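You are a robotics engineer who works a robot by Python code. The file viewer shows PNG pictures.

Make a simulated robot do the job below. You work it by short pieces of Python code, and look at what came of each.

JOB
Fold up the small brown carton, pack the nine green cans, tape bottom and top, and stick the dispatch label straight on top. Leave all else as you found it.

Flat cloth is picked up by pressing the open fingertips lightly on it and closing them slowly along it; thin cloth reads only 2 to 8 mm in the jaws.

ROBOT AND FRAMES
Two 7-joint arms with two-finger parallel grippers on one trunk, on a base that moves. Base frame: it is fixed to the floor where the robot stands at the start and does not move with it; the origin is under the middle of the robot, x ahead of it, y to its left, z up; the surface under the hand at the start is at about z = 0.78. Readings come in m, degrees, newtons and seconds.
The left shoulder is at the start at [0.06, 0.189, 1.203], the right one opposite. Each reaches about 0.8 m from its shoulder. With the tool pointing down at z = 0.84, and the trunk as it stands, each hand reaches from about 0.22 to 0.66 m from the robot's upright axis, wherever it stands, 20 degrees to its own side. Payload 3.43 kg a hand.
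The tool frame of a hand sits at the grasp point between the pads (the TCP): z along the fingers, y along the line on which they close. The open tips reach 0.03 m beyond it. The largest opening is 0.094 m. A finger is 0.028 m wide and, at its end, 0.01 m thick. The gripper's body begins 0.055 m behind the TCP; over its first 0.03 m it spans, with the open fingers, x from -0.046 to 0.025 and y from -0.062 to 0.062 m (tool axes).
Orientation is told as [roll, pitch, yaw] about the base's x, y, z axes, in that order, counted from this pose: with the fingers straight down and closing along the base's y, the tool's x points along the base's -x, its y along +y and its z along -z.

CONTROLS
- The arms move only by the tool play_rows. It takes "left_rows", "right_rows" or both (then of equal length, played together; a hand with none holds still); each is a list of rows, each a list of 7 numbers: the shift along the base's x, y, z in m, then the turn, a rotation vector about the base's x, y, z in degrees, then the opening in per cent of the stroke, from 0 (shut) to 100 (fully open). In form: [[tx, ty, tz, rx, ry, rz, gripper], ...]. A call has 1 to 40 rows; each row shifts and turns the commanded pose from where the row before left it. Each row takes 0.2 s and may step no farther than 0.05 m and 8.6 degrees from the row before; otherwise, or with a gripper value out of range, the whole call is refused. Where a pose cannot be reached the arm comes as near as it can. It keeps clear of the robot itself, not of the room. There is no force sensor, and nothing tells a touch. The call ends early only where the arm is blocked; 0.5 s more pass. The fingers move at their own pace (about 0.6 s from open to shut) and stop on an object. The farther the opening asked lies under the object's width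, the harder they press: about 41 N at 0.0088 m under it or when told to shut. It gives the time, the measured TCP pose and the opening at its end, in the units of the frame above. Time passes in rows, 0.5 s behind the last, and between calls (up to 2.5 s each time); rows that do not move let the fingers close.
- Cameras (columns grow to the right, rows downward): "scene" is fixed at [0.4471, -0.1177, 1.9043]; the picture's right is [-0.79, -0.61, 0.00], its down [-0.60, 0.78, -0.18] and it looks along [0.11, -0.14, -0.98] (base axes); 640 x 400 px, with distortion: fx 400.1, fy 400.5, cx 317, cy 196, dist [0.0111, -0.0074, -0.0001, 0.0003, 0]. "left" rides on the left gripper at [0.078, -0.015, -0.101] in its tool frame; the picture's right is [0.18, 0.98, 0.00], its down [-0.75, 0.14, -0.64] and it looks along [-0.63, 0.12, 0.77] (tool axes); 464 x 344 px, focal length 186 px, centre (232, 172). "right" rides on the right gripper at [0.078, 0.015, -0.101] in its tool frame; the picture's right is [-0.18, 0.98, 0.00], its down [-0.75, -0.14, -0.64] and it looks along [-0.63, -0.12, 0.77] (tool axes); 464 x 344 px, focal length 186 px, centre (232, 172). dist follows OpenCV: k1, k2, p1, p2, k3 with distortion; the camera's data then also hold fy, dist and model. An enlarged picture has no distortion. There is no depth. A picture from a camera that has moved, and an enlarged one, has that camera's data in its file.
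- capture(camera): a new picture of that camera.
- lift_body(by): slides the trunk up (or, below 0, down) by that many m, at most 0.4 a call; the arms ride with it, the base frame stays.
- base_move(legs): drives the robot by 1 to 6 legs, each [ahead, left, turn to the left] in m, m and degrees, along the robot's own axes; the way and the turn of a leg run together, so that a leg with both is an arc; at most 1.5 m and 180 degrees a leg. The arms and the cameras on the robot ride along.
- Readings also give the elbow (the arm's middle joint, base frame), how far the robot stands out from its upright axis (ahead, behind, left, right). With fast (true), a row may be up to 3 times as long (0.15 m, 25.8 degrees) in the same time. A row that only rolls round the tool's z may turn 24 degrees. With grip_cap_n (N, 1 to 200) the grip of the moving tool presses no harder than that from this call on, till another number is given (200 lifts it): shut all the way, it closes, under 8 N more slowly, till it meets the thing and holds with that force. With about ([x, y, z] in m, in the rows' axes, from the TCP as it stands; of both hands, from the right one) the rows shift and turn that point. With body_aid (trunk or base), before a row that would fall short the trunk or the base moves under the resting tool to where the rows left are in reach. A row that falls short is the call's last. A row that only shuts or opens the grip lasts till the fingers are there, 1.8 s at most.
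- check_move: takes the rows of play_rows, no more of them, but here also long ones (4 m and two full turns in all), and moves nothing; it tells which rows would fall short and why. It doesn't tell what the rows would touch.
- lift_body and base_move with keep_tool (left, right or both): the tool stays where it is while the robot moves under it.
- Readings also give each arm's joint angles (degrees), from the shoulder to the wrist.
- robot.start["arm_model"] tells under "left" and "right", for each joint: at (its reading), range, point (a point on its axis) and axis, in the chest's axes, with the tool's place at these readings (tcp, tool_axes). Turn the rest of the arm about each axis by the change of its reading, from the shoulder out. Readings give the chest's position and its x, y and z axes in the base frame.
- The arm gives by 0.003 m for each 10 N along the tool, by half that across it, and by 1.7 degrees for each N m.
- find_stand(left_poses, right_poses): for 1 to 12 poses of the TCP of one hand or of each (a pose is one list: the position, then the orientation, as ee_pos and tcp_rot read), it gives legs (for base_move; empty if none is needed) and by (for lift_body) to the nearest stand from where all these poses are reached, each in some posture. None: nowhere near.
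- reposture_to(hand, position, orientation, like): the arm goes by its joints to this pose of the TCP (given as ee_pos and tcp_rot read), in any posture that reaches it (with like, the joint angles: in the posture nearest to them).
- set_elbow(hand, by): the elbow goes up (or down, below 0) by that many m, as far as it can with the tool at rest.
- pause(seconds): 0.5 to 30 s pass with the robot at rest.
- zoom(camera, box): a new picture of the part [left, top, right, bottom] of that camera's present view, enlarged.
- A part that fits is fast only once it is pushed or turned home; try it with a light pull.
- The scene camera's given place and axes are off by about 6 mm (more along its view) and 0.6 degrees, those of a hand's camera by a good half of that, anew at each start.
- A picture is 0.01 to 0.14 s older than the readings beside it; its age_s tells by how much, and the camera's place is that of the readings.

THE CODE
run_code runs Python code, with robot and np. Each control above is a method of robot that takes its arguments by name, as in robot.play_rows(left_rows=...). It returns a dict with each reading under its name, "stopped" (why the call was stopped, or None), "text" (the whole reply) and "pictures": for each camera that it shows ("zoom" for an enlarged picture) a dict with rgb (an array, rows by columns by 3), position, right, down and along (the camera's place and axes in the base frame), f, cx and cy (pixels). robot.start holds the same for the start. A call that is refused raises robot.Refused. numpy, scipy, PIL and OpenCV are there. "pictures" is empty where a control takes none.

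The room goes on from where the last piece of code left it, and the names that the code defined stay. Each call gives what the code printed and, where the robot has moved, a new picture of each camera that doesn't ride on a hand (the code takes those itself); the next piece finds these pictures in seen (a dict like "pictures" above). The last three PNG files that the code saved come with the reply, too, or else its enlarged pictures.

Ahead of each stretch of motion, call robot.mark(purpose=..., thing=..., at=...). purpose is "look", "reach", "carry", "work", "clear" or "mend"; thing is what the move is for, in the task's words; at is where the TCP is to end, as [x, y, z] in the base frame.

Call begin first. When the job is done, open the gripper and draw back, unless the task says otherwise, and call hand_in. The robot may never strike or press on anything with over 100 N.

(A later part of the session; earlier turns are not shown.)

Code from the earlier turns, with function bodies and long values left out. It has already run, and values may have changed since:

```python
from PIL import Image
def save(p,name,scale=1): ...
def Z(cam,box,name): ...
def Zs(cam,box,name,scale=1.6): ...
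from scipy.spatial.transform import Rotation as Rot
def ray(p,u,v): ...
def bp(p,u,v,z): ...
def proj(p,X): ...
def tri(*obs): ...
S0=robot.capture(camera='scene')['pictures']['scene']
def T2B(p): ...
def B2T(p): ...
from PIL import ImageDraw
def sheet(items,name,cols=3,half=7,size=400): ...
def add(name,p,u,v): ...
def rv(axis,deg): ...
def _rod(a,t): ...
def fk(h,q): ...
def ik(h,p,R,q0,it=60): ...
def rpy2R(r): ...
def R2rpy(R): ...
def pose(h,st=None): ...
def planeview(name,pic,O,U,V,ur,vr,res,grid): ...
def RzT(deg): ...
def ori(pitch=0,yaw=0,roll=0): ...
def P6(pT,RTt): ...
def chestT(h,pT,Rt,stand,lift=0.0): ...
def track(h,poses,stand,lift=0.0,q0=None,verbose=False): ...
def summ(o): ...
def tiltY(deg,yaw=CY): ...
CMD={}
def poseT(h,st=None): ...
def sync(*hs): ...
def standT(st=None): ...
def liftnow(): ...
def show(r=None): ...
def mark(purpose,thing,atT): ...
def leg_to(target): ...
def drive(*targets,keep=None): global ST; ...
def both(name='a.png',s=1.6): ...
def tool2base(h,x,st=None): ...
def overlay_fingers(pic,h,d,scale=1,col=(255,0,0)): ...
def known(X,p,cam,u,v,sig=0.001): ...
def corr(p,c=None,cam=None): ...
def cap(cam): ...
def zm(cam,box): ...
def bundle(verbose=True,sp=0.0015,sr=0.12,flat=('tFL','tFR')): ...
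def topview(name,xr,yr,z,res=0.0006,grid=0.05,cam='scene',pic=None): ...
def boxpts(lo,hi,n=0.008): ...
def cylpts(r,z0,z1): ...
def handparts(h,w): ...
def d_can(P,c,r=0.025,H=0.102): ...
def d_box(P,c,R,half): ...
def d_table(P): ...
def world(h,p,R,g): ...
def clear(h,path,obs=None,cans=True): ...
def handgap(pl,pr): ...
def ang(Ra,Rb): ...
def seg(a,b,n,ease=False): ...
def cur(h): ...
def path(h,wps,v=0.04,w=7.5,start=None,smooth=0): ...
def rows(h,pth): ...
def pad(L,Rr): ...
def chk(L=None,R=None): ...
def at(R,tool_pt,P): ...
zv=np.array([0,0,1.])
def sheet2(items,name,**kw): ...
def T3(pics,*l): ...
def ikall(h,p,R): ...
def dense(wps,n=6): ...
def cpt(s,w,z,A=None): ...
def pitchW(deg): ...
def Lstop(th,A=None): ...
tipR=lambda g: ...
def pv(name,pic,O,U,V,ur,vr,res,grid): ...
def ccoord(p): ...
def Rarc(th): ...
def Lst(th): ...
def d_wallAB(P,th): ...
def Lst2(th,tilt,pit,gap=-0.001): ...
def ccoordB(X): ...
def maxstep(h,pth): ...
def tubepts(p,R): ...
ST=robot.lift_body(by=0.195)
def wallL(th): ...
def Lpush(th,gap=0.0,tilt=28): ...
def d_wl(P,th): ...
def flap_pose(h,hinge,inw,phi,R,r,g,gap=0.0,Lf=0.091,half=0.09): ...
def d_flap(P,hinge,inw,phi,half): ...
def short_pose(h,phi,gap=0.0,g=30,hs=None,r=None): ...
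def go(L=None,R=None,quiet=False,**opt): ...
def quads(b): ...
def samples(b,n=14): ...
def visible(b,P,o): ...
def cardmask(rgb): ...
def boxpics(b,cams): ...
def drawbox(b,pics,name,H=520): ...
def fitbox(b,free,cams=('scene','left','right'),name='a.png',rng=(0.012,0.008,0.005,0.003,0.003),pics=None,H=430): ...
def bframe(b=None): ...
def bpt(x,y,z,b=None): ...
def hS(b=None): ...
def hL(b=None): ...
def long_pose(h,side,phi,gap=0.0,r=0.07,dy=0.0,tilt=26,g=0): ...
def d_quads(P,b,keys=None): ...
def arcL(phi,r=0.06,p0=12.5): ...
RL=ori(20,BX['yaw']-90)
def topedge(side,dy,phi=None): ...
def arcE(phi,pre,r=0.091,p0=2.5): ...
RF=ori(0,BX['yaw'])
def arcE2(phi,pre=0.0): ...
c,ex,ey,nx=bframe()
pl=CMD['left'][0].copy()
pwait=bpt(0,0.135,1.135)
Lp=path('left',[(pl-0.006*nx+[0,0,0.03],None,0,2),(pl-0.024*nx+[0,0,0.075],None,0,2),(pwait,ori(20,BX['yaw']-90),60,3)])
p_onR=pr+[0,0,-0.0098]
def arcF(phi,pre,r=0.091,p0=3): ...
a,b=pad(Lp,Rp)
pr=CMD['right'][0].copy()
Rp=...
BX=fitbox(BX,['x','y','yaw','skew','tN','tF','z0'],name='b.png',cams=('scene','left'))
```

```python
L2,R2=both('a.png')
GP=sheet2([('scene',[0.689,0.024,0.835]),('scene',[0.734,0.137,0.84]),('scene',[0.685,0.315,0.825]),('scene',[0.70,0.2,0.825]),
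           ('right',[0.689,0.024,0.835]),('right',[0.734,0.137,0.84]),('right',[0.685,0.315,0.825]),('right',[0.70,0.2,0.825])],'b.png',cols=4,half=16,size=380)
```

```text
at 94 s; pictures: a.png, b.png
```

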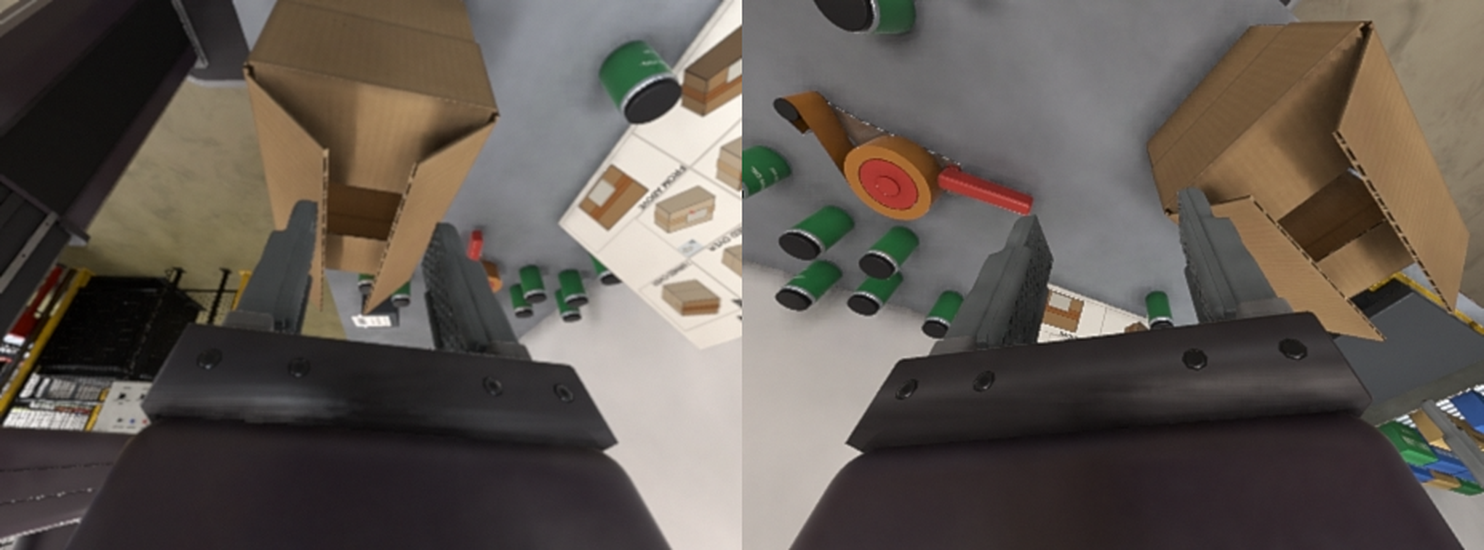

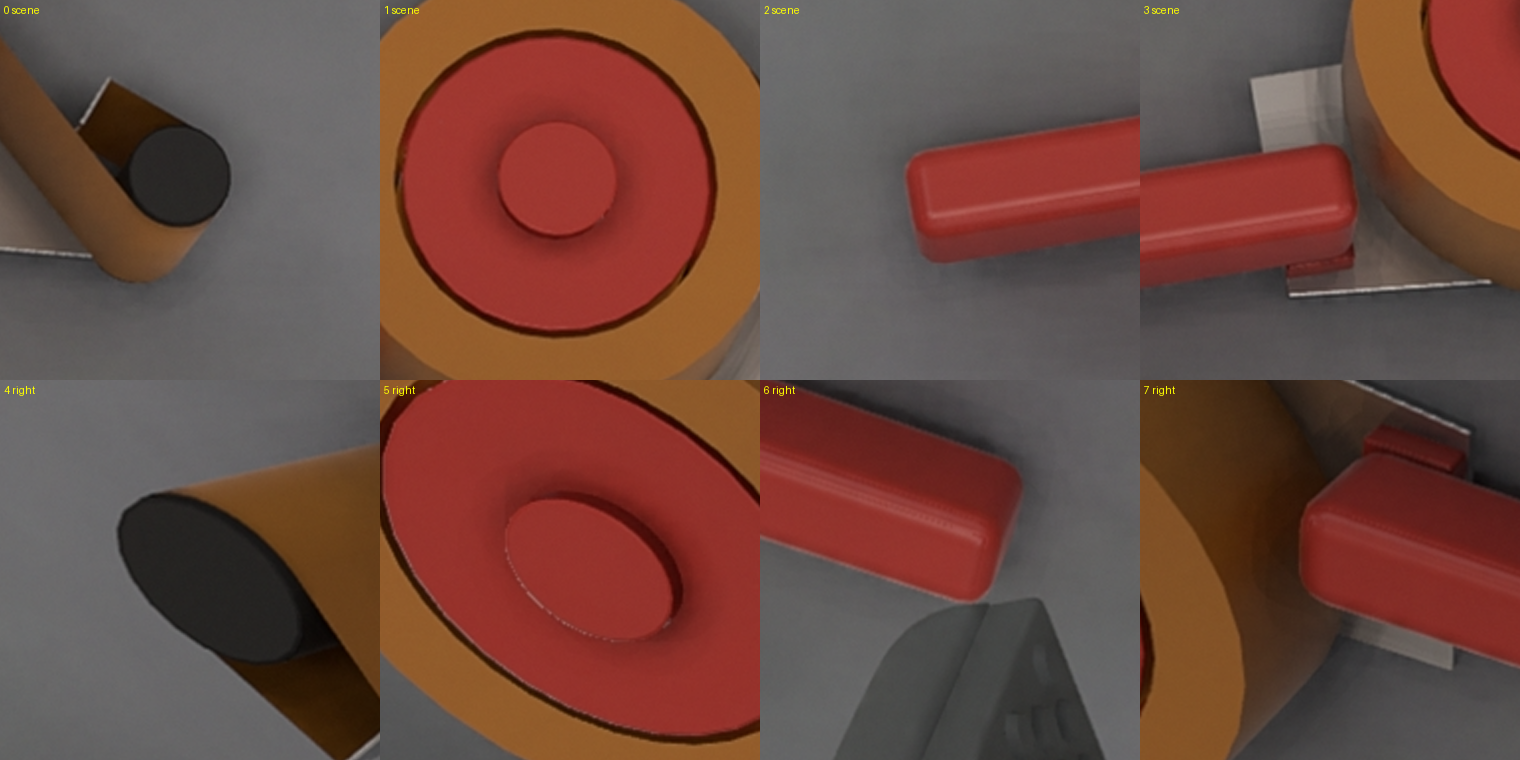

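```python
GPT={}
for n,l in dict(roller=[(0,180,176),(4,210,578)],hub=[(1,558,179),(5,589,570)],hEndNear=[(2,932,216),(6,982,540)],hFrontNear=[(3,1337,208),(7,1322,517)],plateNear=[(3,1289,295),(7,1470,432)],plateFar=[(3,1251,80),(7,1453,670)]).items():
    GPT[n],r=T3(GP,*l); print(n,GPT[n],r)
topview('a.png',(0.64,0.82),(-0.01,0.35),0.826,res=0.0003,grid=0.01);
save(zm('right',[10,40,110,120]),'b.png',2.5)
```

```text
roller [0.6922 0.0246 0.8315] [0.0013, 0.0013]
hub [0.7381 0.138  0.8334] [0.0012, 0.0012]
hEndNear [0.6813 0.3191 0.815 ] [0.0007, 0.0007]
hFrontNear [0.6966 0.1961 0.8165] [0.0023, 0.0023]
plateNear [0.6869 0.2068 0.7772] [0.0013, 0.0013]
plateFar [0.7427 0.2144 0.7767] [0.001, 0.001]
at 94 s; pictures: a.png, b.png
```

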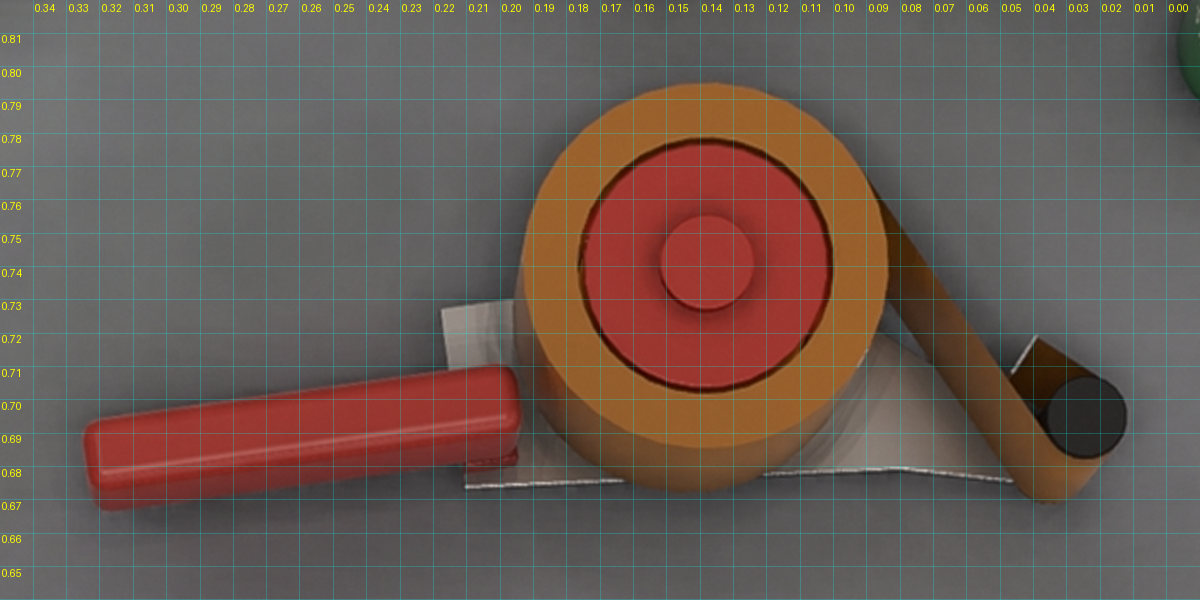

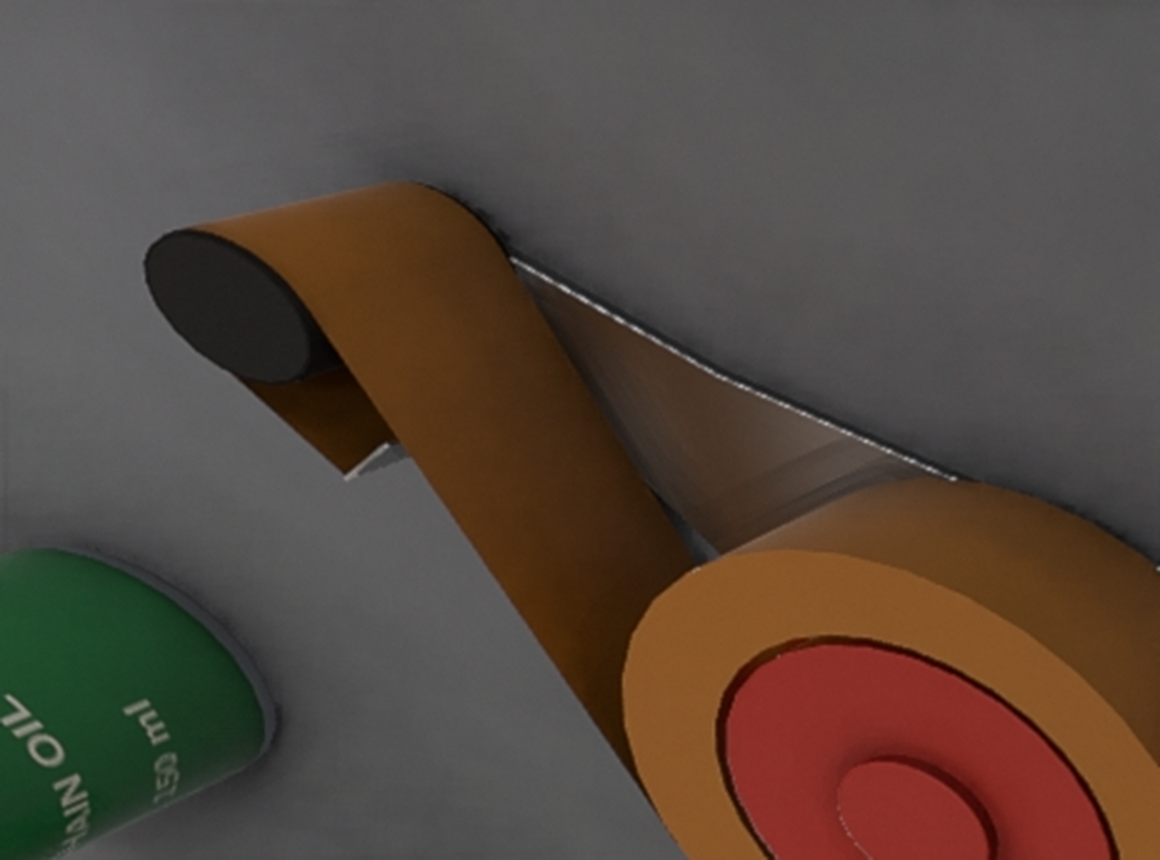

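```python
GH=np.array([-0.127,0.992,0]); GT=np.array([0.992,0.127,0]); GRO=np.array([0.6918,0.0256,0.808]); GYAW=97.3
GOFF=np.array([0.188,0.0307,0.008])    # roller centre in the tool frame
def g2t(h,t,n=0.0): return GOFF-np.array([h,t,n])
def gunpts():
    a=np.linspace(0,2*np.pi,28,endpoint=False);P={}
    P['roller']=np.array([g2t(.012*np.cos(x),.012*np.sin(x),n) for x in a for n in (-.027,0,.027)])
    P['roll']=np.array([g2t(.107+.054*np.cos(x),.059+.054*np.sin(x),n) for x in a for n in (-.027,0,.027)])
    P['blade']=np.array([g2t(.0117,.0262,n) for n in (-.026,0,.026)])
    P['rest']=np.array([g2t(h,t,n) for h in np.arange(.168,.3,.013) for t in (.0197,.0417) for n in (-.013,.013)]+[g2t(h,t,-.027) for h,t in ((.02,-.006),(.056,.0),(.1,.005),(.15,.011),(.187,.015),(.187,.07))])
    return P
def gun_pose(y,z,al,b=None,x=0.0):
    c,ex,ey,nx=bframe(b); R=rv(nx,-al)@ori(90,(b or BX)['yaw'])
    return at(R,GOFF,bpt(x,y,hL(b)+0.003+z,b)),R,0
STK=[(-0.175,-0.055,-55),(-0.147,-0.055,-55),(-0.147,-0.005,-40),(-0.13,0.012,-5),(-0.05,0.012,10),(0.05,0.012,15),(0.13,0.012,20),(0.147,-0.01,52),(0.147,-0.06,62),(0.155,-0.06,15),(0.22,-0.06,15)]
Rw=dense([gun_pose(*s)[:2] for s in STK],3)
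def Lhold(y,tilt,z=0.0,pit=0,b=None):
    c,ex,ey,nx=bframe(b); R=rv(ey,-pit)@ori(tilt,(b or BX)['yaw']-90); return at(R,[0.011,0,0.03],bpt(0,y,hL(b)+0.003+z,b)),R
Lw=dense([Lhold(0.11,30,0.07),Lhold(0.11,38),Lhold(0.16,50,0.02),Lhold(0.145,60,-0.05),Lhold(0.25,55,-0.03),Lhold(0.45,30,0.05)],3)
for dx,dy,dh in [(-0.5,0.1,0),(-0.55,0.1,0),(-0.5,0.2,0),(-0.55,0.2,0),(-0.45,0.25,-15),(-0.5,0.3,-20),(-0.5,0.15,-15),(-0.5,0.1,-25)]:
    s=bpt(dx,dy,0); st=(s[0],s[1],BX['yaw']+dh)
    for lf in (0.19,0.1):
        o=track('right',Rw,st,lf,[0,30,60,80,0,-80,50]); o2=track('left',Lw,st,lf,[10,25,55,70,40,40,-130]); o3=track('left',Lw,st,lf,[10,25,55,70,-120,-40,40])
        print(np.round(st,2),lf,'R',summ(o),'| LP',summ(o2),[i for i,x in enumerate(o2) if x[1]>.002],'| LN',summ(o3))
```

```text
[ -0.01   0.78 -10.52] 0.19 R err 0.000 margin 19 | LP err 0.033 margin 0 [7, 8, 9, 10, 11, 12, 13, 14, 15] | LN err 0.000 margin 14
[ -0.01   0.78 -10.52] 0.1 R err 0.000 margin 25 | LP err 0.043 margin 0 [7, 8, 9, 10, 11, 12, 13, 14, 15] | LN err 0.000 margin 12
[ -0.06   0.79 -10.52] 0.19 R err 0.000 margin 25 | LP err 0.060 margin 0 [6, 7, 8, 9, 10, 11, 12, 13, 14, 15] | LN err 0.000 margin 12
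[ -0.06   0.79 -10.52] 0.1 R err 0.000 margin 28 | LP err 0.048 margin 0 [6, 7, 8, 9, 10, 11, 12, 13, 14, 15] | LN err 0.000 margin 11
[  0.01   0.88 -10.52] 0.19 R err 0.000 margin 17 | LP err 0.017 margin 0 [8, 9, 10, 11, 12] | LN err 0.000 margin 22
[  0.01   0.88 -10.52] 0.1 R err 0.000 margin 24 | LP err 0.017 margin 0 [8, 9, 10, 11, 12] | LN err 0.000 margin 19
[ -0.04   0.89 -10.52] 0.19 R err 0.000 margin 16 | LP err 0.032 margin 0 [7, 8, 9, 10, 11, 12, 13, 14] | LN err 0.000 margin 17
[ -0.04   0.89 -10.52] 0.1 R err 0.000 margin 30 | LP err 0.031 margin 0 [7, 8, 9, 10, 11, 12, 13, 14, 15] | LN err 0.000 margin 17
[  0.06   0.92 -25.52] 0.19 R err 0.004 margin 14 | LP err 0.012 margin 0 [9, 10, 11] | LN err 0.000 margin 35
[  0.06   0.92 -25.52] 0.1 R err 0.000 margin 24 | LP err 0.011 margin 0 [9, 10, 11] | LN err 0.000 margin 29
[  0.02   0.98 -30.52] 0.19 R err 0.167 margin 0 | LP err 0.004 margin 0 [9, 10, 11] | LN err 0.000 margin 39
[  0.02   0.98 -30.52] 0.1 R err 0.021 margin 16 | LP err 0.004 margin 0 [9, 10, 11] | LN err 0.000 margin 31
[ -0.     0.83 -25.52] 0.19 R err 0.000 margin 25 | LP err 0.020 margin 0 [8, 9, 10, 11, 12] | LN err 0.000 margin 18
[ -0.     0.83 -25.52] 0.1 R err 0.000 margin 30 | LP err 0.020 margin 0 [8, 9, 10, 11, 12] | LN err 0.000 margin 15
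[ -0.01   0.78 -35.52] 0.19 R err 0.017 margin 17 | LP err 0.022 margin 0 [8, 9, 10, 11, 12, 13] | LN err 0.000 margin 11
[ -0.01   0.78 -35.52] 0.1 R err 0.000 margin 30 | LP err 0.027 margin 0 [8, 9, 10, 11, 12, 13, 14, 15] | LN err 0.000 margin 10
at 94 s; pictures: none, as the robot has not moved
```

```python
S0c=corr({**S0,'cam':'scene'})
for z in (1.05,1.15,1.25): print(z,[bp(S0c,u,v,z)[:2] for u,v in ((445,353),(420,375),(400,398),(470,335))])
L2=cap('left'); print([B2T(bp(L2,u/1.6,v/1.6,0.3)) for u,v in ((195,65),(205,65),(245,80))])
Rgun=ori(0,GYAW); pG=at(Rgun,GOFF,GRO); print(pG)
for st in [(0.14,0.47,15),(0.16,0.47,15),(0.12,0.45,25),(0.17,0.5,0)]:
    for lf in (0.182,0.1):
        print(st,lf,summ(track('right',[(pG+[0,0,0.25],Rgun),(pG+[0,0,0.1],Rgun),(pG,Rgun)],st,lf,ST['right_joint angles'])))
r=robot.find_stand(right_poses=[[float(x) for x in P6(pG,Rgun)],[float(x) for x in P6(pG+[0,0,0.2],Rgun)]]); print(r['text'])
```

```text
1.05 [array([ 0.1416, -0.1409]), array([ 0.1574, -0.0754]), array([ 0.1639, -0.0157]), array([ 0.1212, -0.2011])]
1.15 [array([ 0.1775, -0.1378]), array([ 0.1915, -0.08  ]), array([ 0.1973, -0.0273]), array([ 0.1595, -0.191 ])]
1.25 [array([ 0.2135, -0.1348]), array([ 0.2256, -0.0846]), array([ 0.2306, -0.0388]), array([ 0.1978, -0.181 ])]
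[array([-0.0542,  0.4189,  0.3   ]), array([-0.0255,  0.4187,  0.3   ]), array([0.0725, 0.379 , 0.3   ])]
[0.6984 0.216  0.816 ]
(0.14, 0.47, 15) 0.182 err 0.000 margin 18
(0.14, 0.47, 15) 0.1 err 0.000 margin 17
(0.16, 0.47, 15) 0.182 err 0.000 margin 26
(0.16, 0.47, 15) 0.1 err 0.000 margin 20
(0.12, 0.45, 25) 0.182 err 0.000 margin 22
(0.12, 0.45, 25) 0.1 err 0.000 margin 18
(0.17, 0.5, 0) 0.182 err 0.011 margin 15
(0.17, 0.5, 0) 0.1 err 0.000 margin 14
legs: [[0.225, -0.075, 0.0]]
by: -0.1
at 94 s; pictures: scene
```

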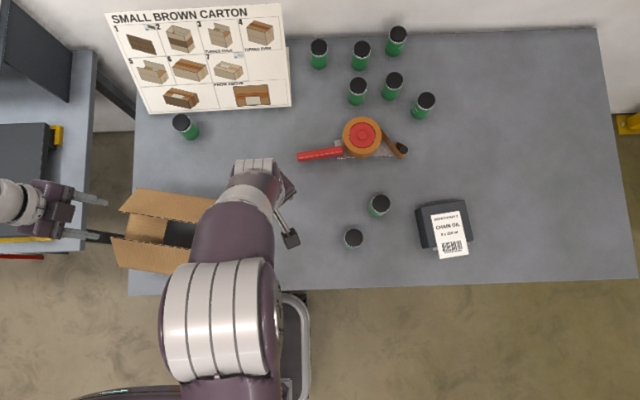

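```python
mark('reach','tape gun',pG)
drive((0.13,0.45,18))
Rp=path('right',[(pG+[-0.02,0.06,0.2],ori(0,85),55),(pG+[0,0,0.07],Rgun,55)],smooth=1)
chk(None,Rp); print(clear('right',Rp,{'box':lambda P,i:d_quads(P,BX)}))
```

```text
t 96.0 stopped None stand [ 0.1308  0.4481 18.4   ] lift 0.183
L [0.4893 0.7737 1.1357] dev mm [0. 0. 0.] deg [0. 0. 0.] w 0.0566 q [  11   22   54   71   28   44 -135]
R [0.6158 0.4368 1.1399] dev mm [0. 0. 0.] deg [0. 0. 0.] w 0.0658 q [ -3  29  34  88   2  29 -38]
check(10/1): every row is in reach
{}
at 96 s; pictures: scene
```

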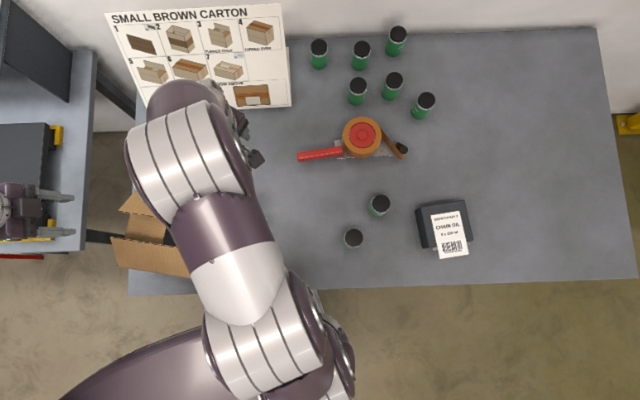

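```python
go(None,Rp)
R2=cap('right'); save(R2,'a.png',2)
topview('b.png',(0.65,0.76),(0.15,0.34),0.821,res=0.00018,grid=0.01,cam='right');
```

```text
t 99.0 stopped None stand [ 0.1308  0.448  18.4   ] lift 0.184
L [0.4888 0.7728 1.136 ] dev mm [-0.5 -0.9  0.3] deg [-0.   0.1 -0. ] w 0.0566 q [  11   22   54   71   28   44 -135]
R [0.698  0.2152 0.8864] dev mm [-0.4 -0.8  0.4] deg [ 0.4 -0.  -0.1] w 0.0514 q [  28   85   23   44    1   27 -107]
at 99 s; pictures: scene, a.png, b.png
```

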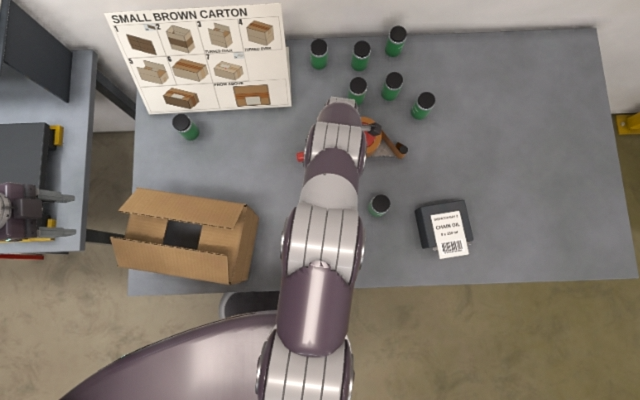

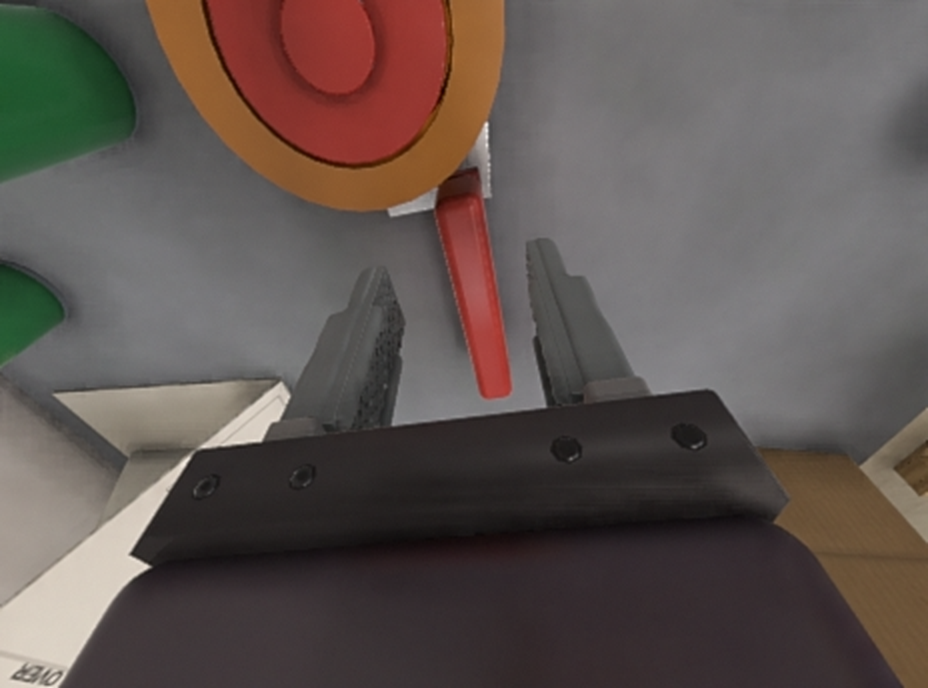

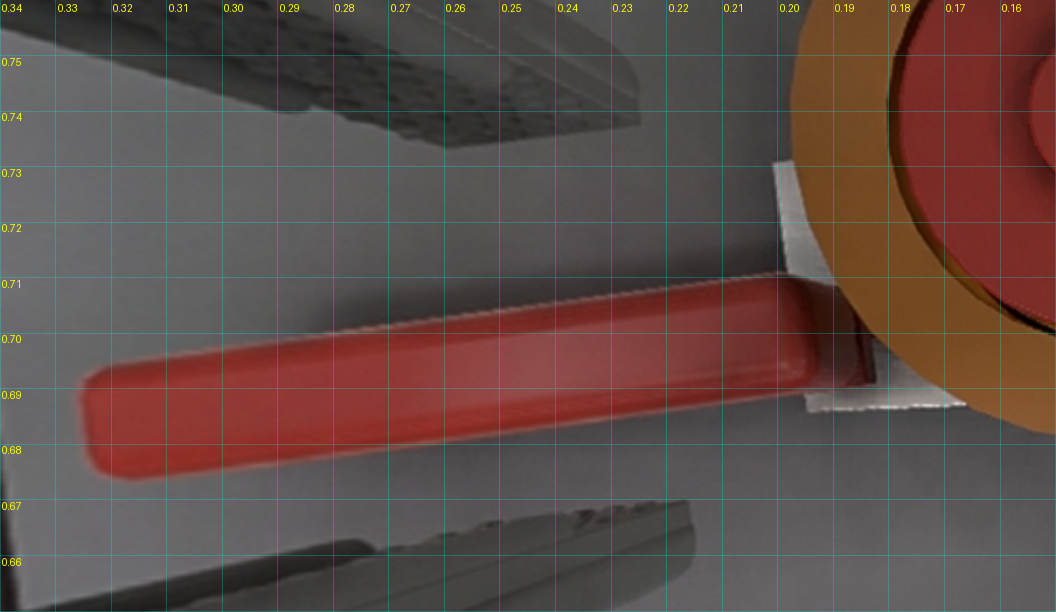

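```python
Rgun=ori(0,97.6)
Rp=path('right',[(pG+[0,0,0.02],Rgun,50,2),(pG,None,45,2),(None,None,0,1)])
go(None,Rp); GUN_HOME=(poseT('right')[0].copy(),Rgun.copy()); Rbefore=zm('right',[150,0,330,210])
mark('carry','tape gun',pG+[-0.03,0,0.16])
Rp=path('right',[(pG+[0,0,0.012],None,0,1),(pG+[-0.01,0,0.07],None,0,2),(pG+[-0.04,0.02,0.17],None,0,3)])
go(None,Rp)
Rafter=zm('right',[150,0,330,210]); Image.fromarray(np.hstack([Rbefore['rgb'],Rafter['rgb']])).resize((1200,700)).save('a.png')
```

```text
t 100.9 stopped None stand [ 0.1307  0.4481 18.4   ] lift 0.185
L [0.4893 0.7731 1.1363] dev mm [ 0.1 -0.6  0.6] deg [-0.1 -0.  -0.1] w 0.0566 q [  11   22   54   71   28   44 -135]
R [0.6987 0.2161 0.8167] dev mm [0.3 0.2 0.7] deg [-0.2 -0.1  0.1] w 0.0264 q [  27  110   11   23    0   36 -107]
t 102.5 stopped None stand [ 0.1307  0.4481 18.4   ] lift 0.185
L [0.4892 0.773  1.1364] dev mm [-0.1 -0.7  0.7] deg [-0.1 -0.   0. ] w 0.0566 q [  11   22   54   71   28   44 -135]
R [0.6579 0.2347 0.9868] dev mm [-0.4 -1.2  0.8] deg [0.4 0.2 0.1] w 0.0264 q [  26   54   41   64    1   21 -106]
at 102 s; pictures: scene, a.png
```

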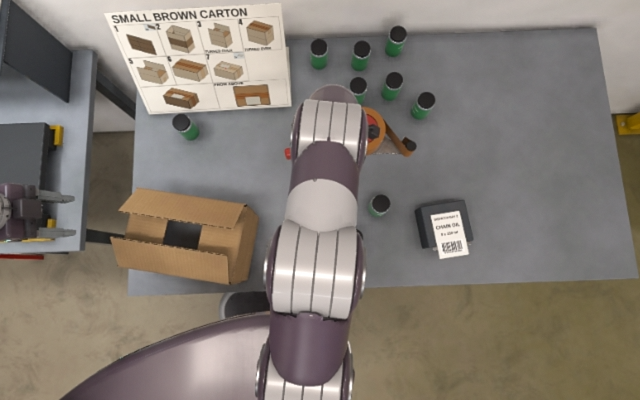

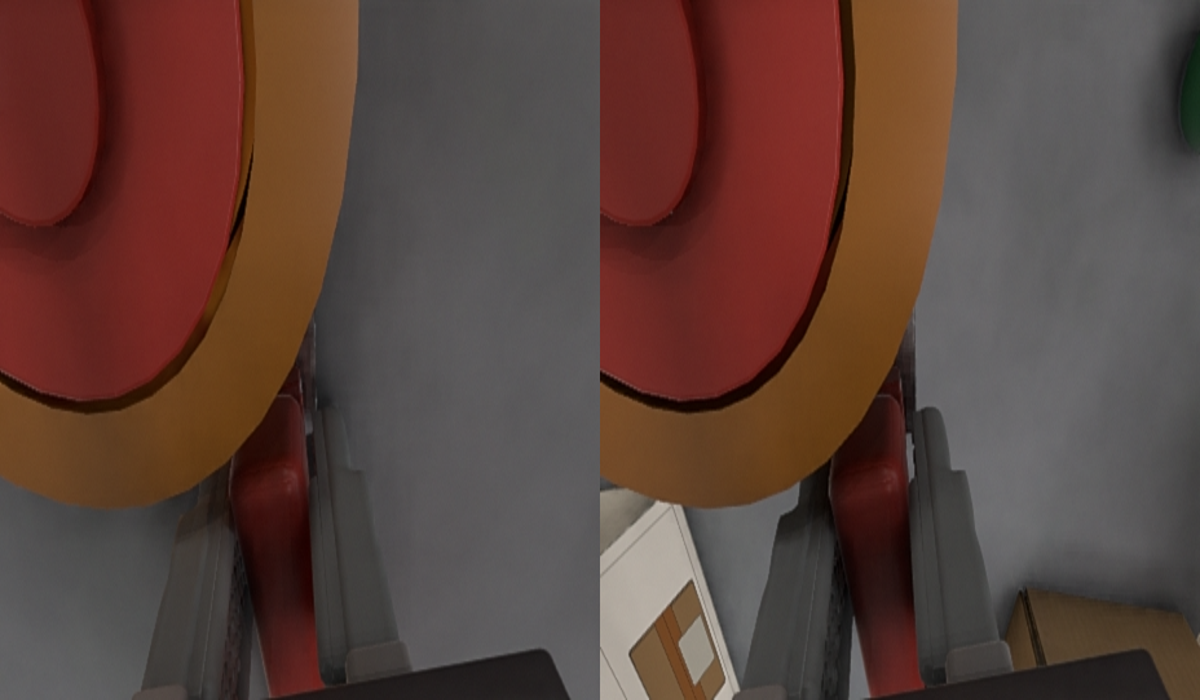

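```python
GPTS=gunpts()
_world=world
HOLDGUN=True
def world(h,p,R,g):
    if h=='right' and HOLDGUN:
        d=_world(h,p,R,28); d.update({k:v@R.T+p for k,v in GPTS.items()}); return d
    return _world(h,p,R,g)
def ride(pose,s0,s1,f=1.0):
    """pose after the base has gone fraction f of the arc from stand s0 to s1"""
    d=RzT(s0[2]).T@np.array([s1[0]-s0[0],s1[1]-s0[1],0]); ph=np.radians(s1[2]-s0[2])+1e-9
    M=lambda a:np.array([[np.sin(a),-(1-np.cos(a))],[1-np.cos(a),np.sin(a)]])/ph
    v=np.linalg.solve(M(ph),d[:2]); dd=np.r_[M(ph*f)@v,0]; o=np.array([s0[0],s0[1],0]); Q=RzT(np.degrees(ph*f))
    return (o+RzT(s0[2])@dd+Q@(pose[0]-o),Q@pose[1],pose[2])
BX=fitbox(BX,['x','y','yaw','skew','tN','tF','z0'],name=None,cams=('scene','left'))
stT=(0.03,0.87,-16.0); s0=standT()
ap=gun_pose(-0.21,0.0,-45)
pre=ride(ap,stT,s0); print(ap[0],pre[0])
Rp=path('right',[([0.66,0.235,1.06],ori(8,-7,-78),0),([0.67,0.235,1.10],ori(24,-7,-50),0),([0.69,0.22,1.13],ori(48,-6,-12),0),pre],w=8,smooth=1)
ob={'box':lambda P,i:d_quads(P,BX)}
print(len(Rp),clear('right',Rp,ob)); chk(None,Rp)
print(clear('right',[ride(pre,s0,stT,f) for f in np.linspace(0,1,15)],ob),clear('left',[ride(cur('left'),s0,stT,f) for f in np.linspace(0,1,15)],ob))
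o=track('right',[(p,R) for p,R,g in Rp],s0,liftnow(),ST['right_joint angles']); print(summ(o),np.round(o[-1][0]))
print(summ(track('right',Rw,stT,liftnow(),[0,30,60,80,0,-80,50])))
```

```text
{'x': 0.4604, 'y': 0.5833, 'yaw': -11.0, 'skew': 0.3, 'tN': 39.0, 'tF': 47.3, 'z0': 0.0868} n [222, 213] med mm 0.8
[0.3833 0.2268 1.0947] [0.7856 0.1169 1.0947]
24 {}
check(24/1): right hand would fall short: row 13, 14, 15, 21, 22, 23, 24 (row 13: joint 3, 7 at its end (1 is at the shoulder); short by 0.004 m and 6.0 degrees; another posture of the arm reaches the last pose; with body_aid the robot looks for a place from which the rows are in reach)
{} {}
err 0.049 margin 0 [  50.   62.   76.    2.  117.   55. -100.]
err 0.000 margin 17
at 102 s; pictures: scene, 451_zoom.png, 453_zoom.png
```

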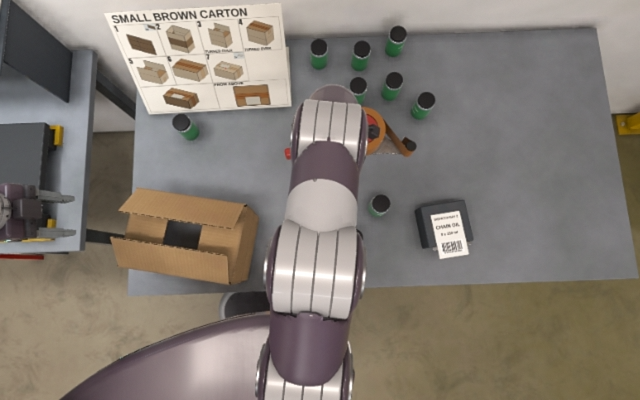

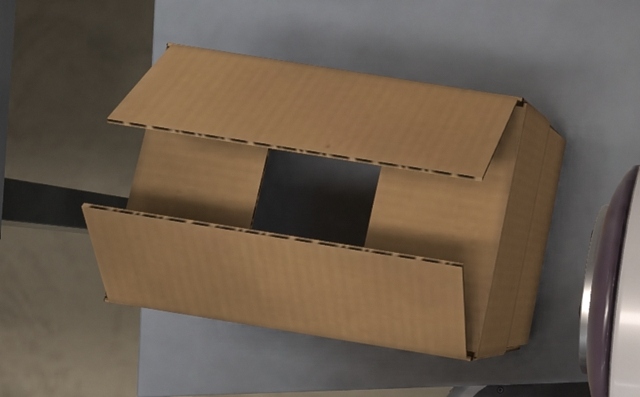

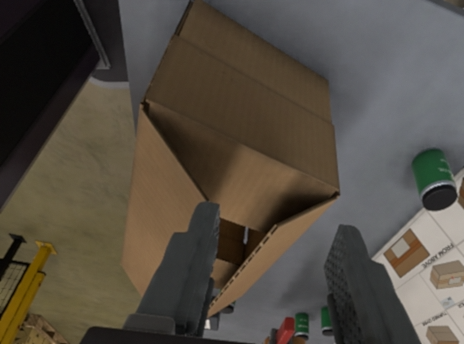

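```python
def fkT(h,q,stand=None,lift=None):
    st=standT() if stand is None else stand; lf=liftnow() if lift is None else lift
    x,R,_,_=fk(h,q); Rc=RzT(st[2]); return Rc@x+np.array([st[0],st[1],1.2026+lf]),Rc@R
def resample(start,pts,v=0.04,w=7.5):
    pts=[start]+pts; c=[0]
    for a,b in zip(pts,pts[1:]): c.append(c[-1]+max(np.linalg.norm(b[0]-a[0])/v,ang(a[1],b[1])/w,1e-6))
    n=max(1,int(np.ceil(c[-1]))); out=[]
    for s in np.linspace(0,c[-1],n+1)[1:]:
        i=min(len(pts)-2,np.searchsorted(c,s)-1); f=(s-c[i])/(c[i+1]-c[i]); a,b=pts[i],pts[i+1]
        out.append((a[0]+(b[0]-a[0])*f,Rot.from_rotvec(Rot.from_matrix(b[1]@a[1].T).as_rotvec()*f).as_matrix()@a[1],a[2]+(b[2]-a[2])*f))
    return out
def jpath(h,target,qseed,start=None,q0=None,bump=(0,0,0),v=0.04,w=7.8,win=20,verbose=True):
    start=start or cur(h); q0=np.array(ST[h+'_joint angles'] if q0 is None else q0,float)
    q1,e,m=ik(h,*chestT(h,target[0],target[1],standT(),liftnow()),qseed)
    if verbose: print('q1',np.round(q1),round(e,4))
    S=np.linspace(0,1,81); Q=q0+S[:,None]*(q1-q0)
    if q0[5]*q1[5]<0:   # hold j5 near 0 while j6 passes 0
        a=np.clip((np.abs(Q[:,5])-min(win,.6*abs(q0[5]),.6*abs(q1[5])))/np.where(Q[:,5]*q0[5]>0,abs(q0[5])-min(win,.6*abs(q0[5]),.6*abs(q1[5])),abs(q1[5])-min(win,.6*abs(q0[5]),.6*abs(q1[5]))),0,1)
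        j5=np.where(Q[:,5]*q0[5]>0,q0[4],q1[4])*a; Q[:,6]+=(Q[:,4]-j5)*np.cos(np.radians(Q[:,5])); Q[:,4]=j5
    P=[fkT(h,q) for q in Q]; d0=start[0]-P[0][0]; d1=target[0]-P[-1][0]
    r0=Rot.from_matrix(start[1]@P[0][1].T).as_rotvec(); r1=Rot.from_matrix(target[1]@P[-1][1].T).as_rotvec()
    pts=[(p+d0*(1-s)+d1*s+np.array(bump)*np.sin(np.pi*s),Rot.from_rotvec(r0*(1-s)+r1*s).as_matrix()@R,start[2]+(target[2]-start[2])*s) for (p,R),s in zip(P,S)][1:]
    return resample(start,pts,v,w)
Rp=jpath('right',pre,[30,40,50,70,-50,-80,60],bump=(0,0,0.05))
print(len(Rp),clear('right',Rp,ob),maxstep('right',Rp)); chk(None,Rp)
print(np.round([p for p,R,g in Rp[::3]],3))
```

```text
q1 [ 54.  78.  36.  41. -62. -77.  67.] 0.0
24 {} (0.021, 7.5)
check(24/1): every row is in reach
[[0.674 0.224 0.989]
 [0.719 0.185 1.005]
 [0.757 0.142 1.027]
 [0.787 0.107 1.051]
 [0.81  0.089 1.073]
 [0.821 0.086 1.088]
 [0.819 0.093 1.096]
 [0.803 0.106 1.097]]
at 102 s; pictures: scene
```

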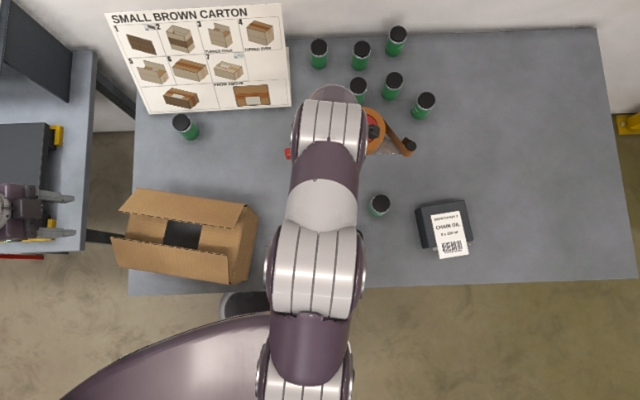

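```python
mark('carry','tape gun',ap[0])
go(None,Rp)
drive(stT)
L2,R2=both('a.png')
```

```text
t 107.9 stopped None stand [ 0.1308  0.448  18.4   ] lift 0.187
L [0.49   0.7722 1.1368] dev mm [ 0.7 -1.5  1.1] deg [-0.   0.2 -0.1] w 0.0566 q [  11   22   55   70   28   44 -135]
R [0.7843 0.1171 1.0932] dev mm [-1.3  0.2 -1.5] deg [-0.5 -0.1  0.1] w 0.0264 q [ 54  80  30  47 -62 -79  64]
t 110.8 stopped None stand [  0.0257   0.87   -15.3   ] lift 0.187
L [0.5073 0.9377 1.1366] dev mm [0. 0. 0.] deg [0. 0. 0.] w 0.0566 q [  11   22   55   70   28   44 -135]
R [0.3863 0.2296 1.0929] dev mm [0. 0. 0.] deg [0. 0. 0.] w 0.0264 q [ 54  80  30  47 -61 -79  65]
at 111 s; pictures: scene, a.png
```

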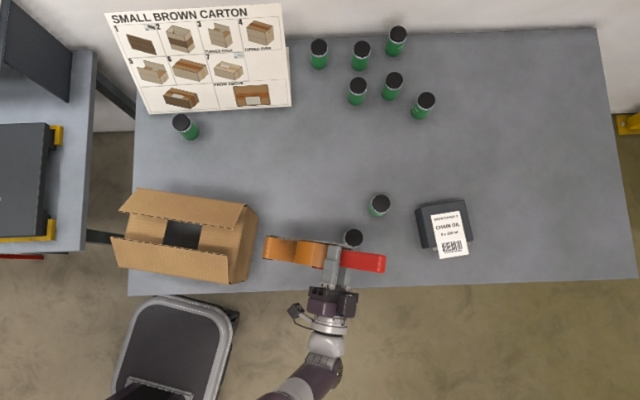

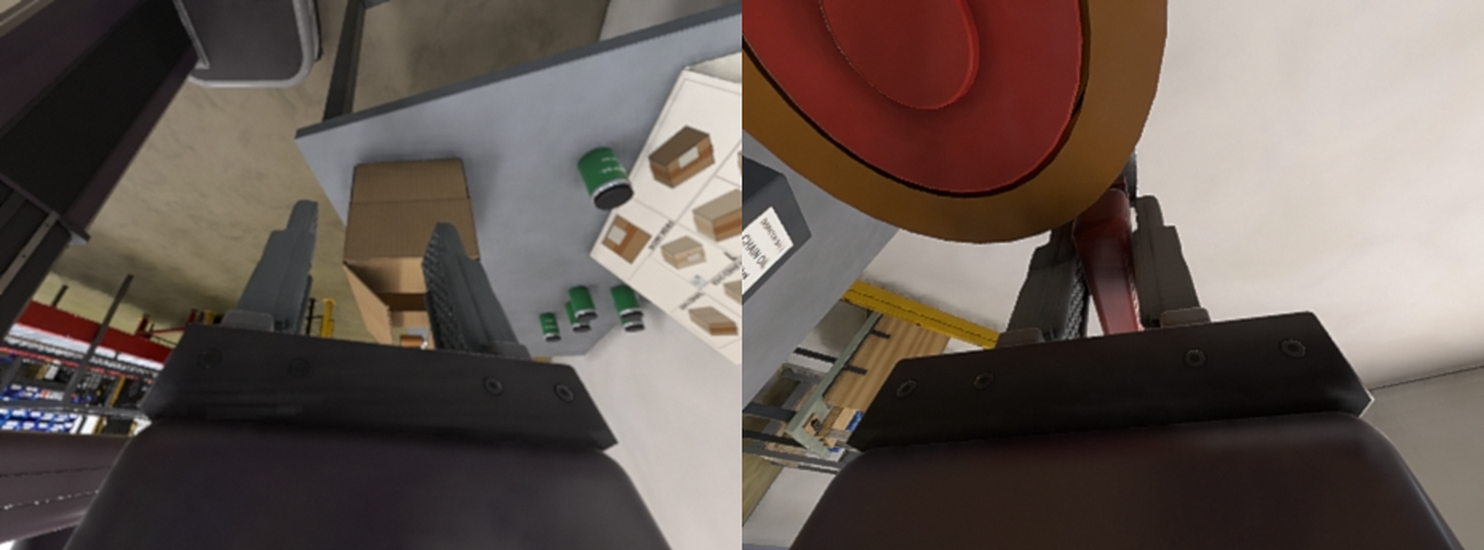

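```python
def gunview(name,cam='scene',box=None,scale=2,withbox=True):
    p,R=poseT('right'); f=cap(cam)
    if box is None:
        uv=proj(f,T2B(p+R@GOFF))[0]; box=[max(0,uv[0]-55),max(0,uv[1]-34),uv[0]+55,uv[1]+34]
    z=zm(cam,box); im=Image.fromarray(z['rgb']); im=im.resize((int(im.width*scale),int(im.height*scale)),Image.LANCZOS); d=ImageDraw.Draw(im)
    for k,P in GPTS.items():
        if k=='roll': P=P[np.abs(P[:,2]-GOFF[2])>0.01]
        for u,v in proj(z,T2B(P@R.T+p))*scale: d.ellipse([u-1,v-1,u+1,v+1],fill=(0,255,255) if k!='blade' else (255,0,255))
    im.save(name); return z
zg=gunview('a.png',box=[235,215,345,285])
BX=fitbox(BX,['x','y','yaw','skew','tN','tF','z0'],name='b.png',cams=('scene','left'))
```

```text
{'x': 0.4594, 'y': 0.5832, 'yaw': -10.9, 'skew': -0.1, 'tN': 41.7, 'tF': 46.4, 'z0': 0.0878} n [235, 164] med mm 0.7
at 111 s; pictures: a.png, b.png
```

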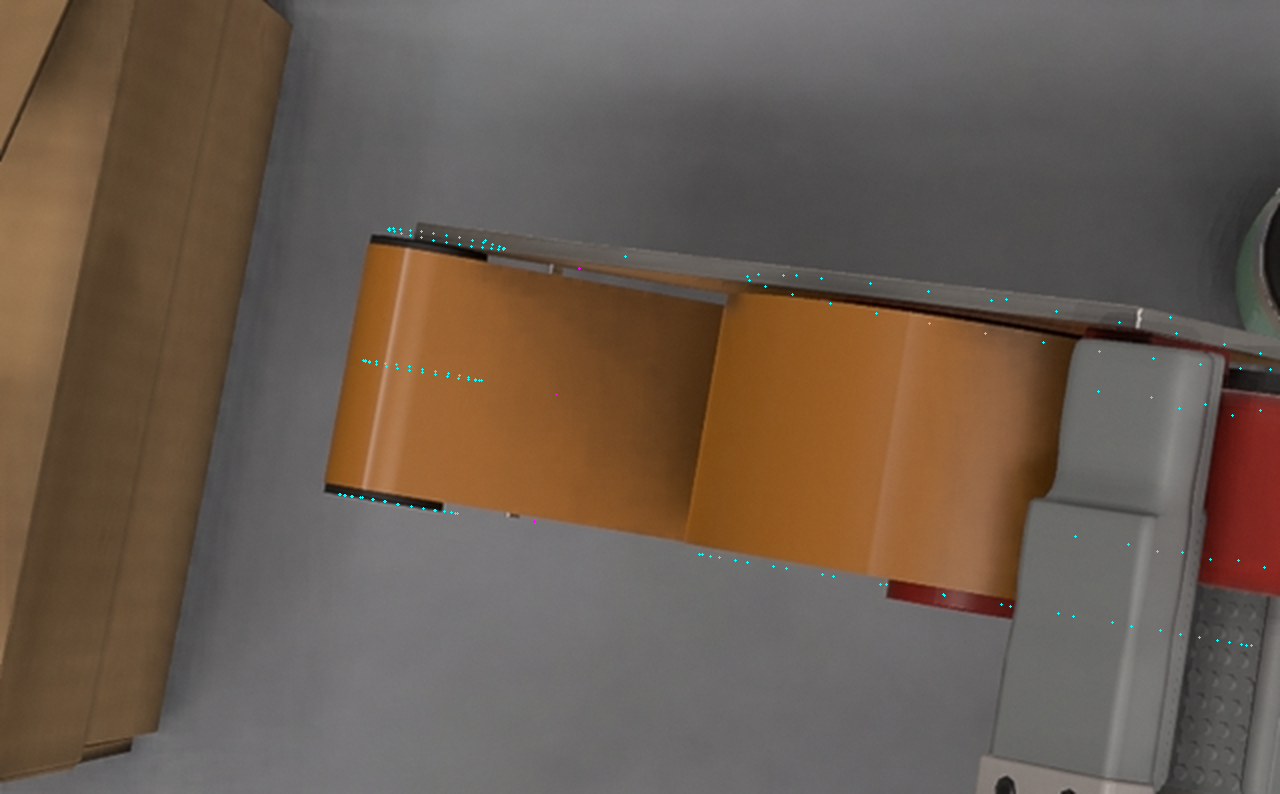

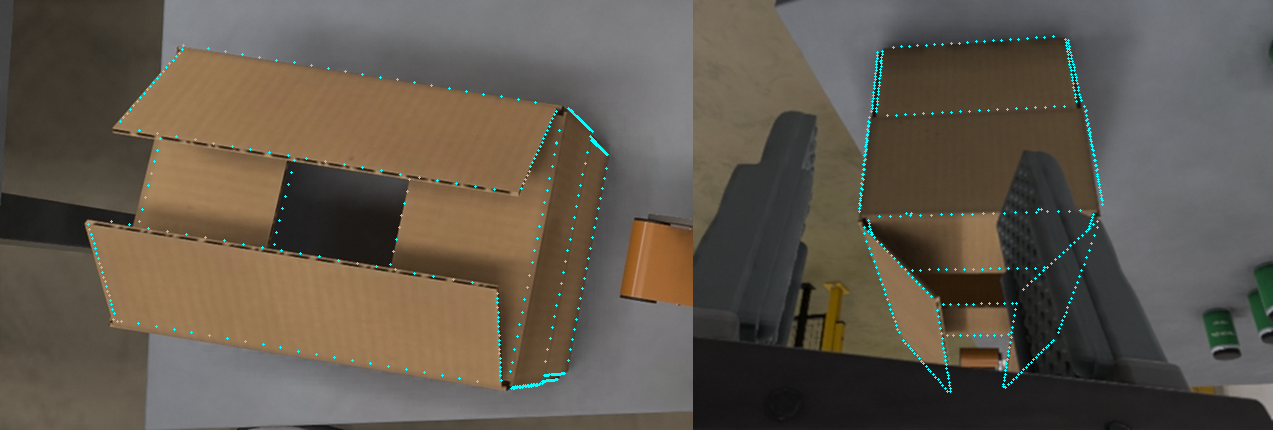

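```python
def LH(y,tilt,z,g,pit=0): p,R=Lhold(y,tilt,z,pit); return (p,R,g)
Lp=path('left',[(*LH(0.16,28,0.11,88),5),(*LH(0.108,33,0.085,88),3),(*LH(0.106,35,0.056,86),2),(*LH(0.106,35,0.04,76),1),(*LH(0.106,35,0.025,66),1),(*LH(0.106,35,0.012,58),1),(*LH(0.106,35,0.002,55),1),(*LH(0.106,35,-0.003,55),1)])
print(clear('left',Lp[:10],ob),maxstep('left',Lp)); chk(Lp,None)
mark('work','small brown carton',Lp[-1][0])
go(Lp,None)
BX.update(tN=88,tF=88)
BX=fitbox(BX,['x','y','yaw','skew','tN','tF','z0','rx','ry'],name='b.png',cams=('scene','left'))
topview('a.png',(0.32,0.6),(0.36,0.76),0.985,res=0.0004,grid=0.02);
```

```text
{('fin', 'box'): (-0.0014, 9)} (0.039, 3.6)
check(15/1): every row is in reach
t 114.3 stopped None stand [  0.0257   0.87   -15.3   ] lift 0.188
L [0.4806 0.6959 1.0159] dev mm [-0.3  0.5  3.5] deg [-0.3 -0.4 -0. ] w 0.0529 q [ -16   52   57   42   68   36 -129]
R [0.3869 0.2303 1.0931] dev mm [0.6 0.7 0.2] deg [-0.1  0.   0.1] w 0.0264 q [ 54  80  31  47 -61 -79  64]
{'x': 0.4591, 'y': 0.5831, 'yaw': -11.0, 'skew': 0.1, 'tN': 89.7, 'tF': 89.6, 'z0': 0.0892, 'rx': -0.5, 'ry': 0.0} n [235, 109] med mm 0.5
at 114 s; pictures: scene, b.png, a.png
```

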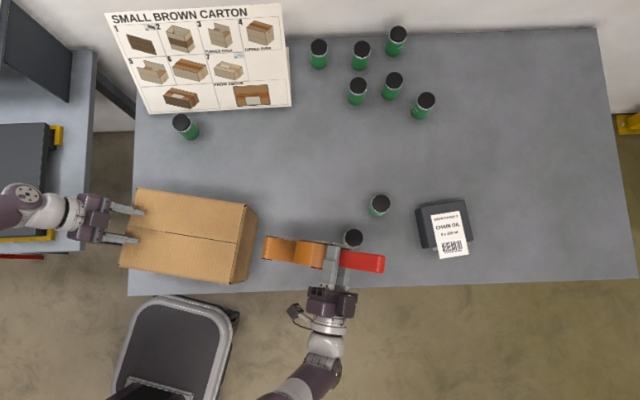

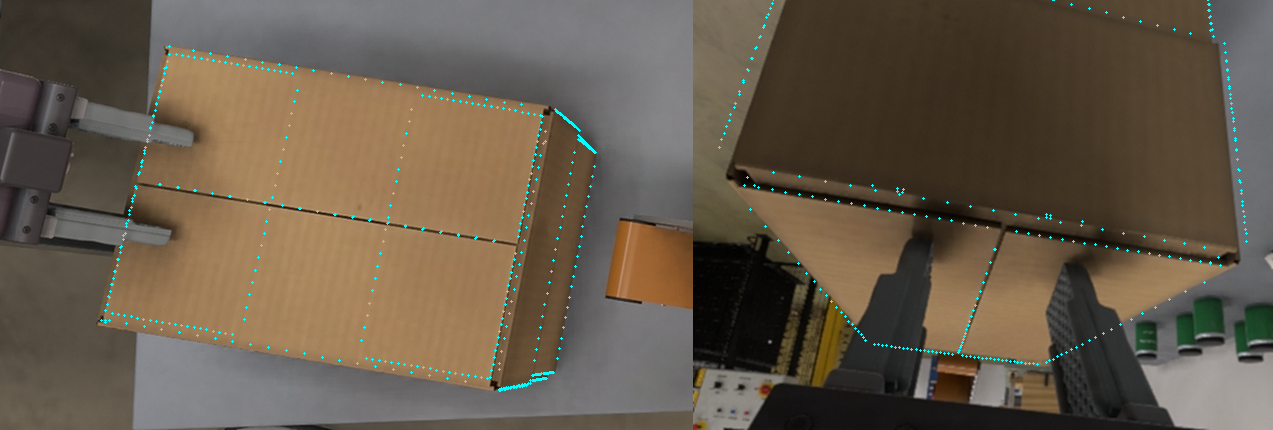

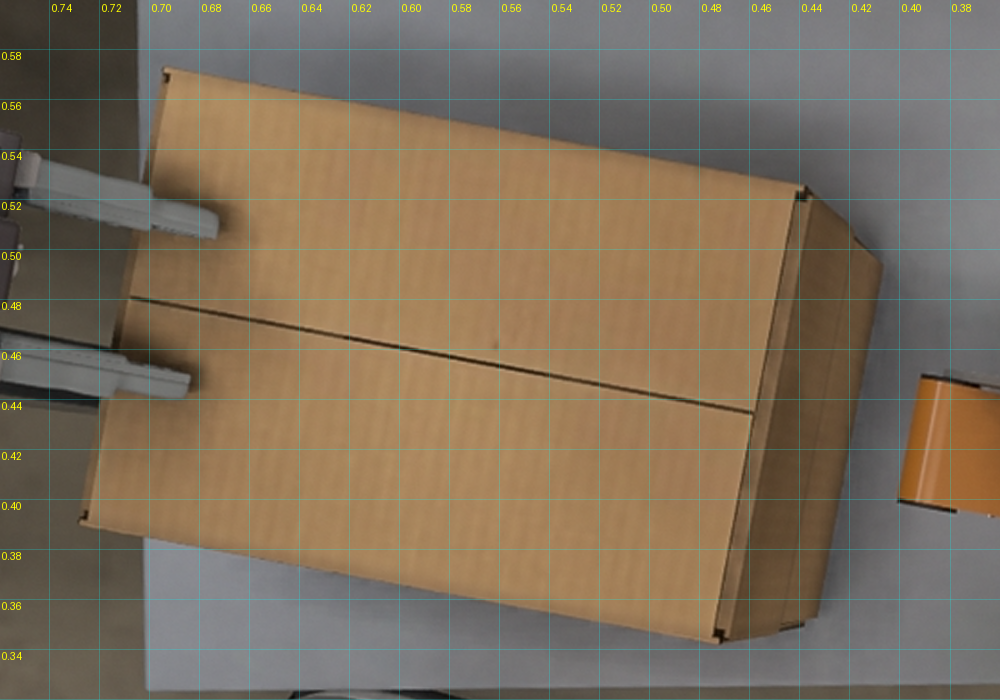

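```python
BX.update(x=0.4578,y=0.583,yaw=-10.6,skew=0,z0=0.0885,rx=0,ry=0,tN=90,tF=90)
def bco(P,b=None): c,ex,ey,nx=bframe(b); d=np.array(P)-c; return np.array([d@nx,d@ey,d[2]-hL(b)-0.003])
def rollnow(): p,R=poseT('right'); return bco(p+R@GOFF)
print('model',rollnow(),'seen',bco([0.424,0.396,0.985])-[0,0.012,0])
GCOR=np.array([0.0,0.003,0.0])
def GPz(y,z,al,x=0.0): return gun_pose(y-GCOR[1],z-GCOR[2],al,x=x-GCOR[0])
Rp=path('right',[(*GPz(-0.18,-0.04,-58),3),(*GPz(-0.151,-0.048,-60),3)])
print(clear('right',Rp,ob)); chk(None,Rp)
mark('carry','tape gun',Rp[-1][0])
go(None,Rp); print(rollnow())
zg=gunview('a.png',box=[215,215,320,280])
```

```text
model [ 0.0036 -0.2049 -0.003 ] seen [ 0.0012 -0.202  -0.0002]
{('roller', 'box'): (0.0089, 5)}
check(6/1): every row is in reach
t 116.7 stopped None stand [  0.0257   0.87   -15.3   ] lift 0.188
L [0.4806 0.6959 1.0159] dev mm [-0.4  0.6  3.5] deg [-0.3 -0.4 -0. ] w 0.0524 q [ -16   52   57   42   68   36 -129]
R [0.3876 0.2596 1.0046] dev mm [-1.3  1.6 -0. ] deg [-0.2  0.3 -0.2] w 0.0264 q [ 52 100  22  36 -59 -78  78]
[-0.0014 -0.153  -0.049 ]
at 117 s; pictures: scene, a.png
```

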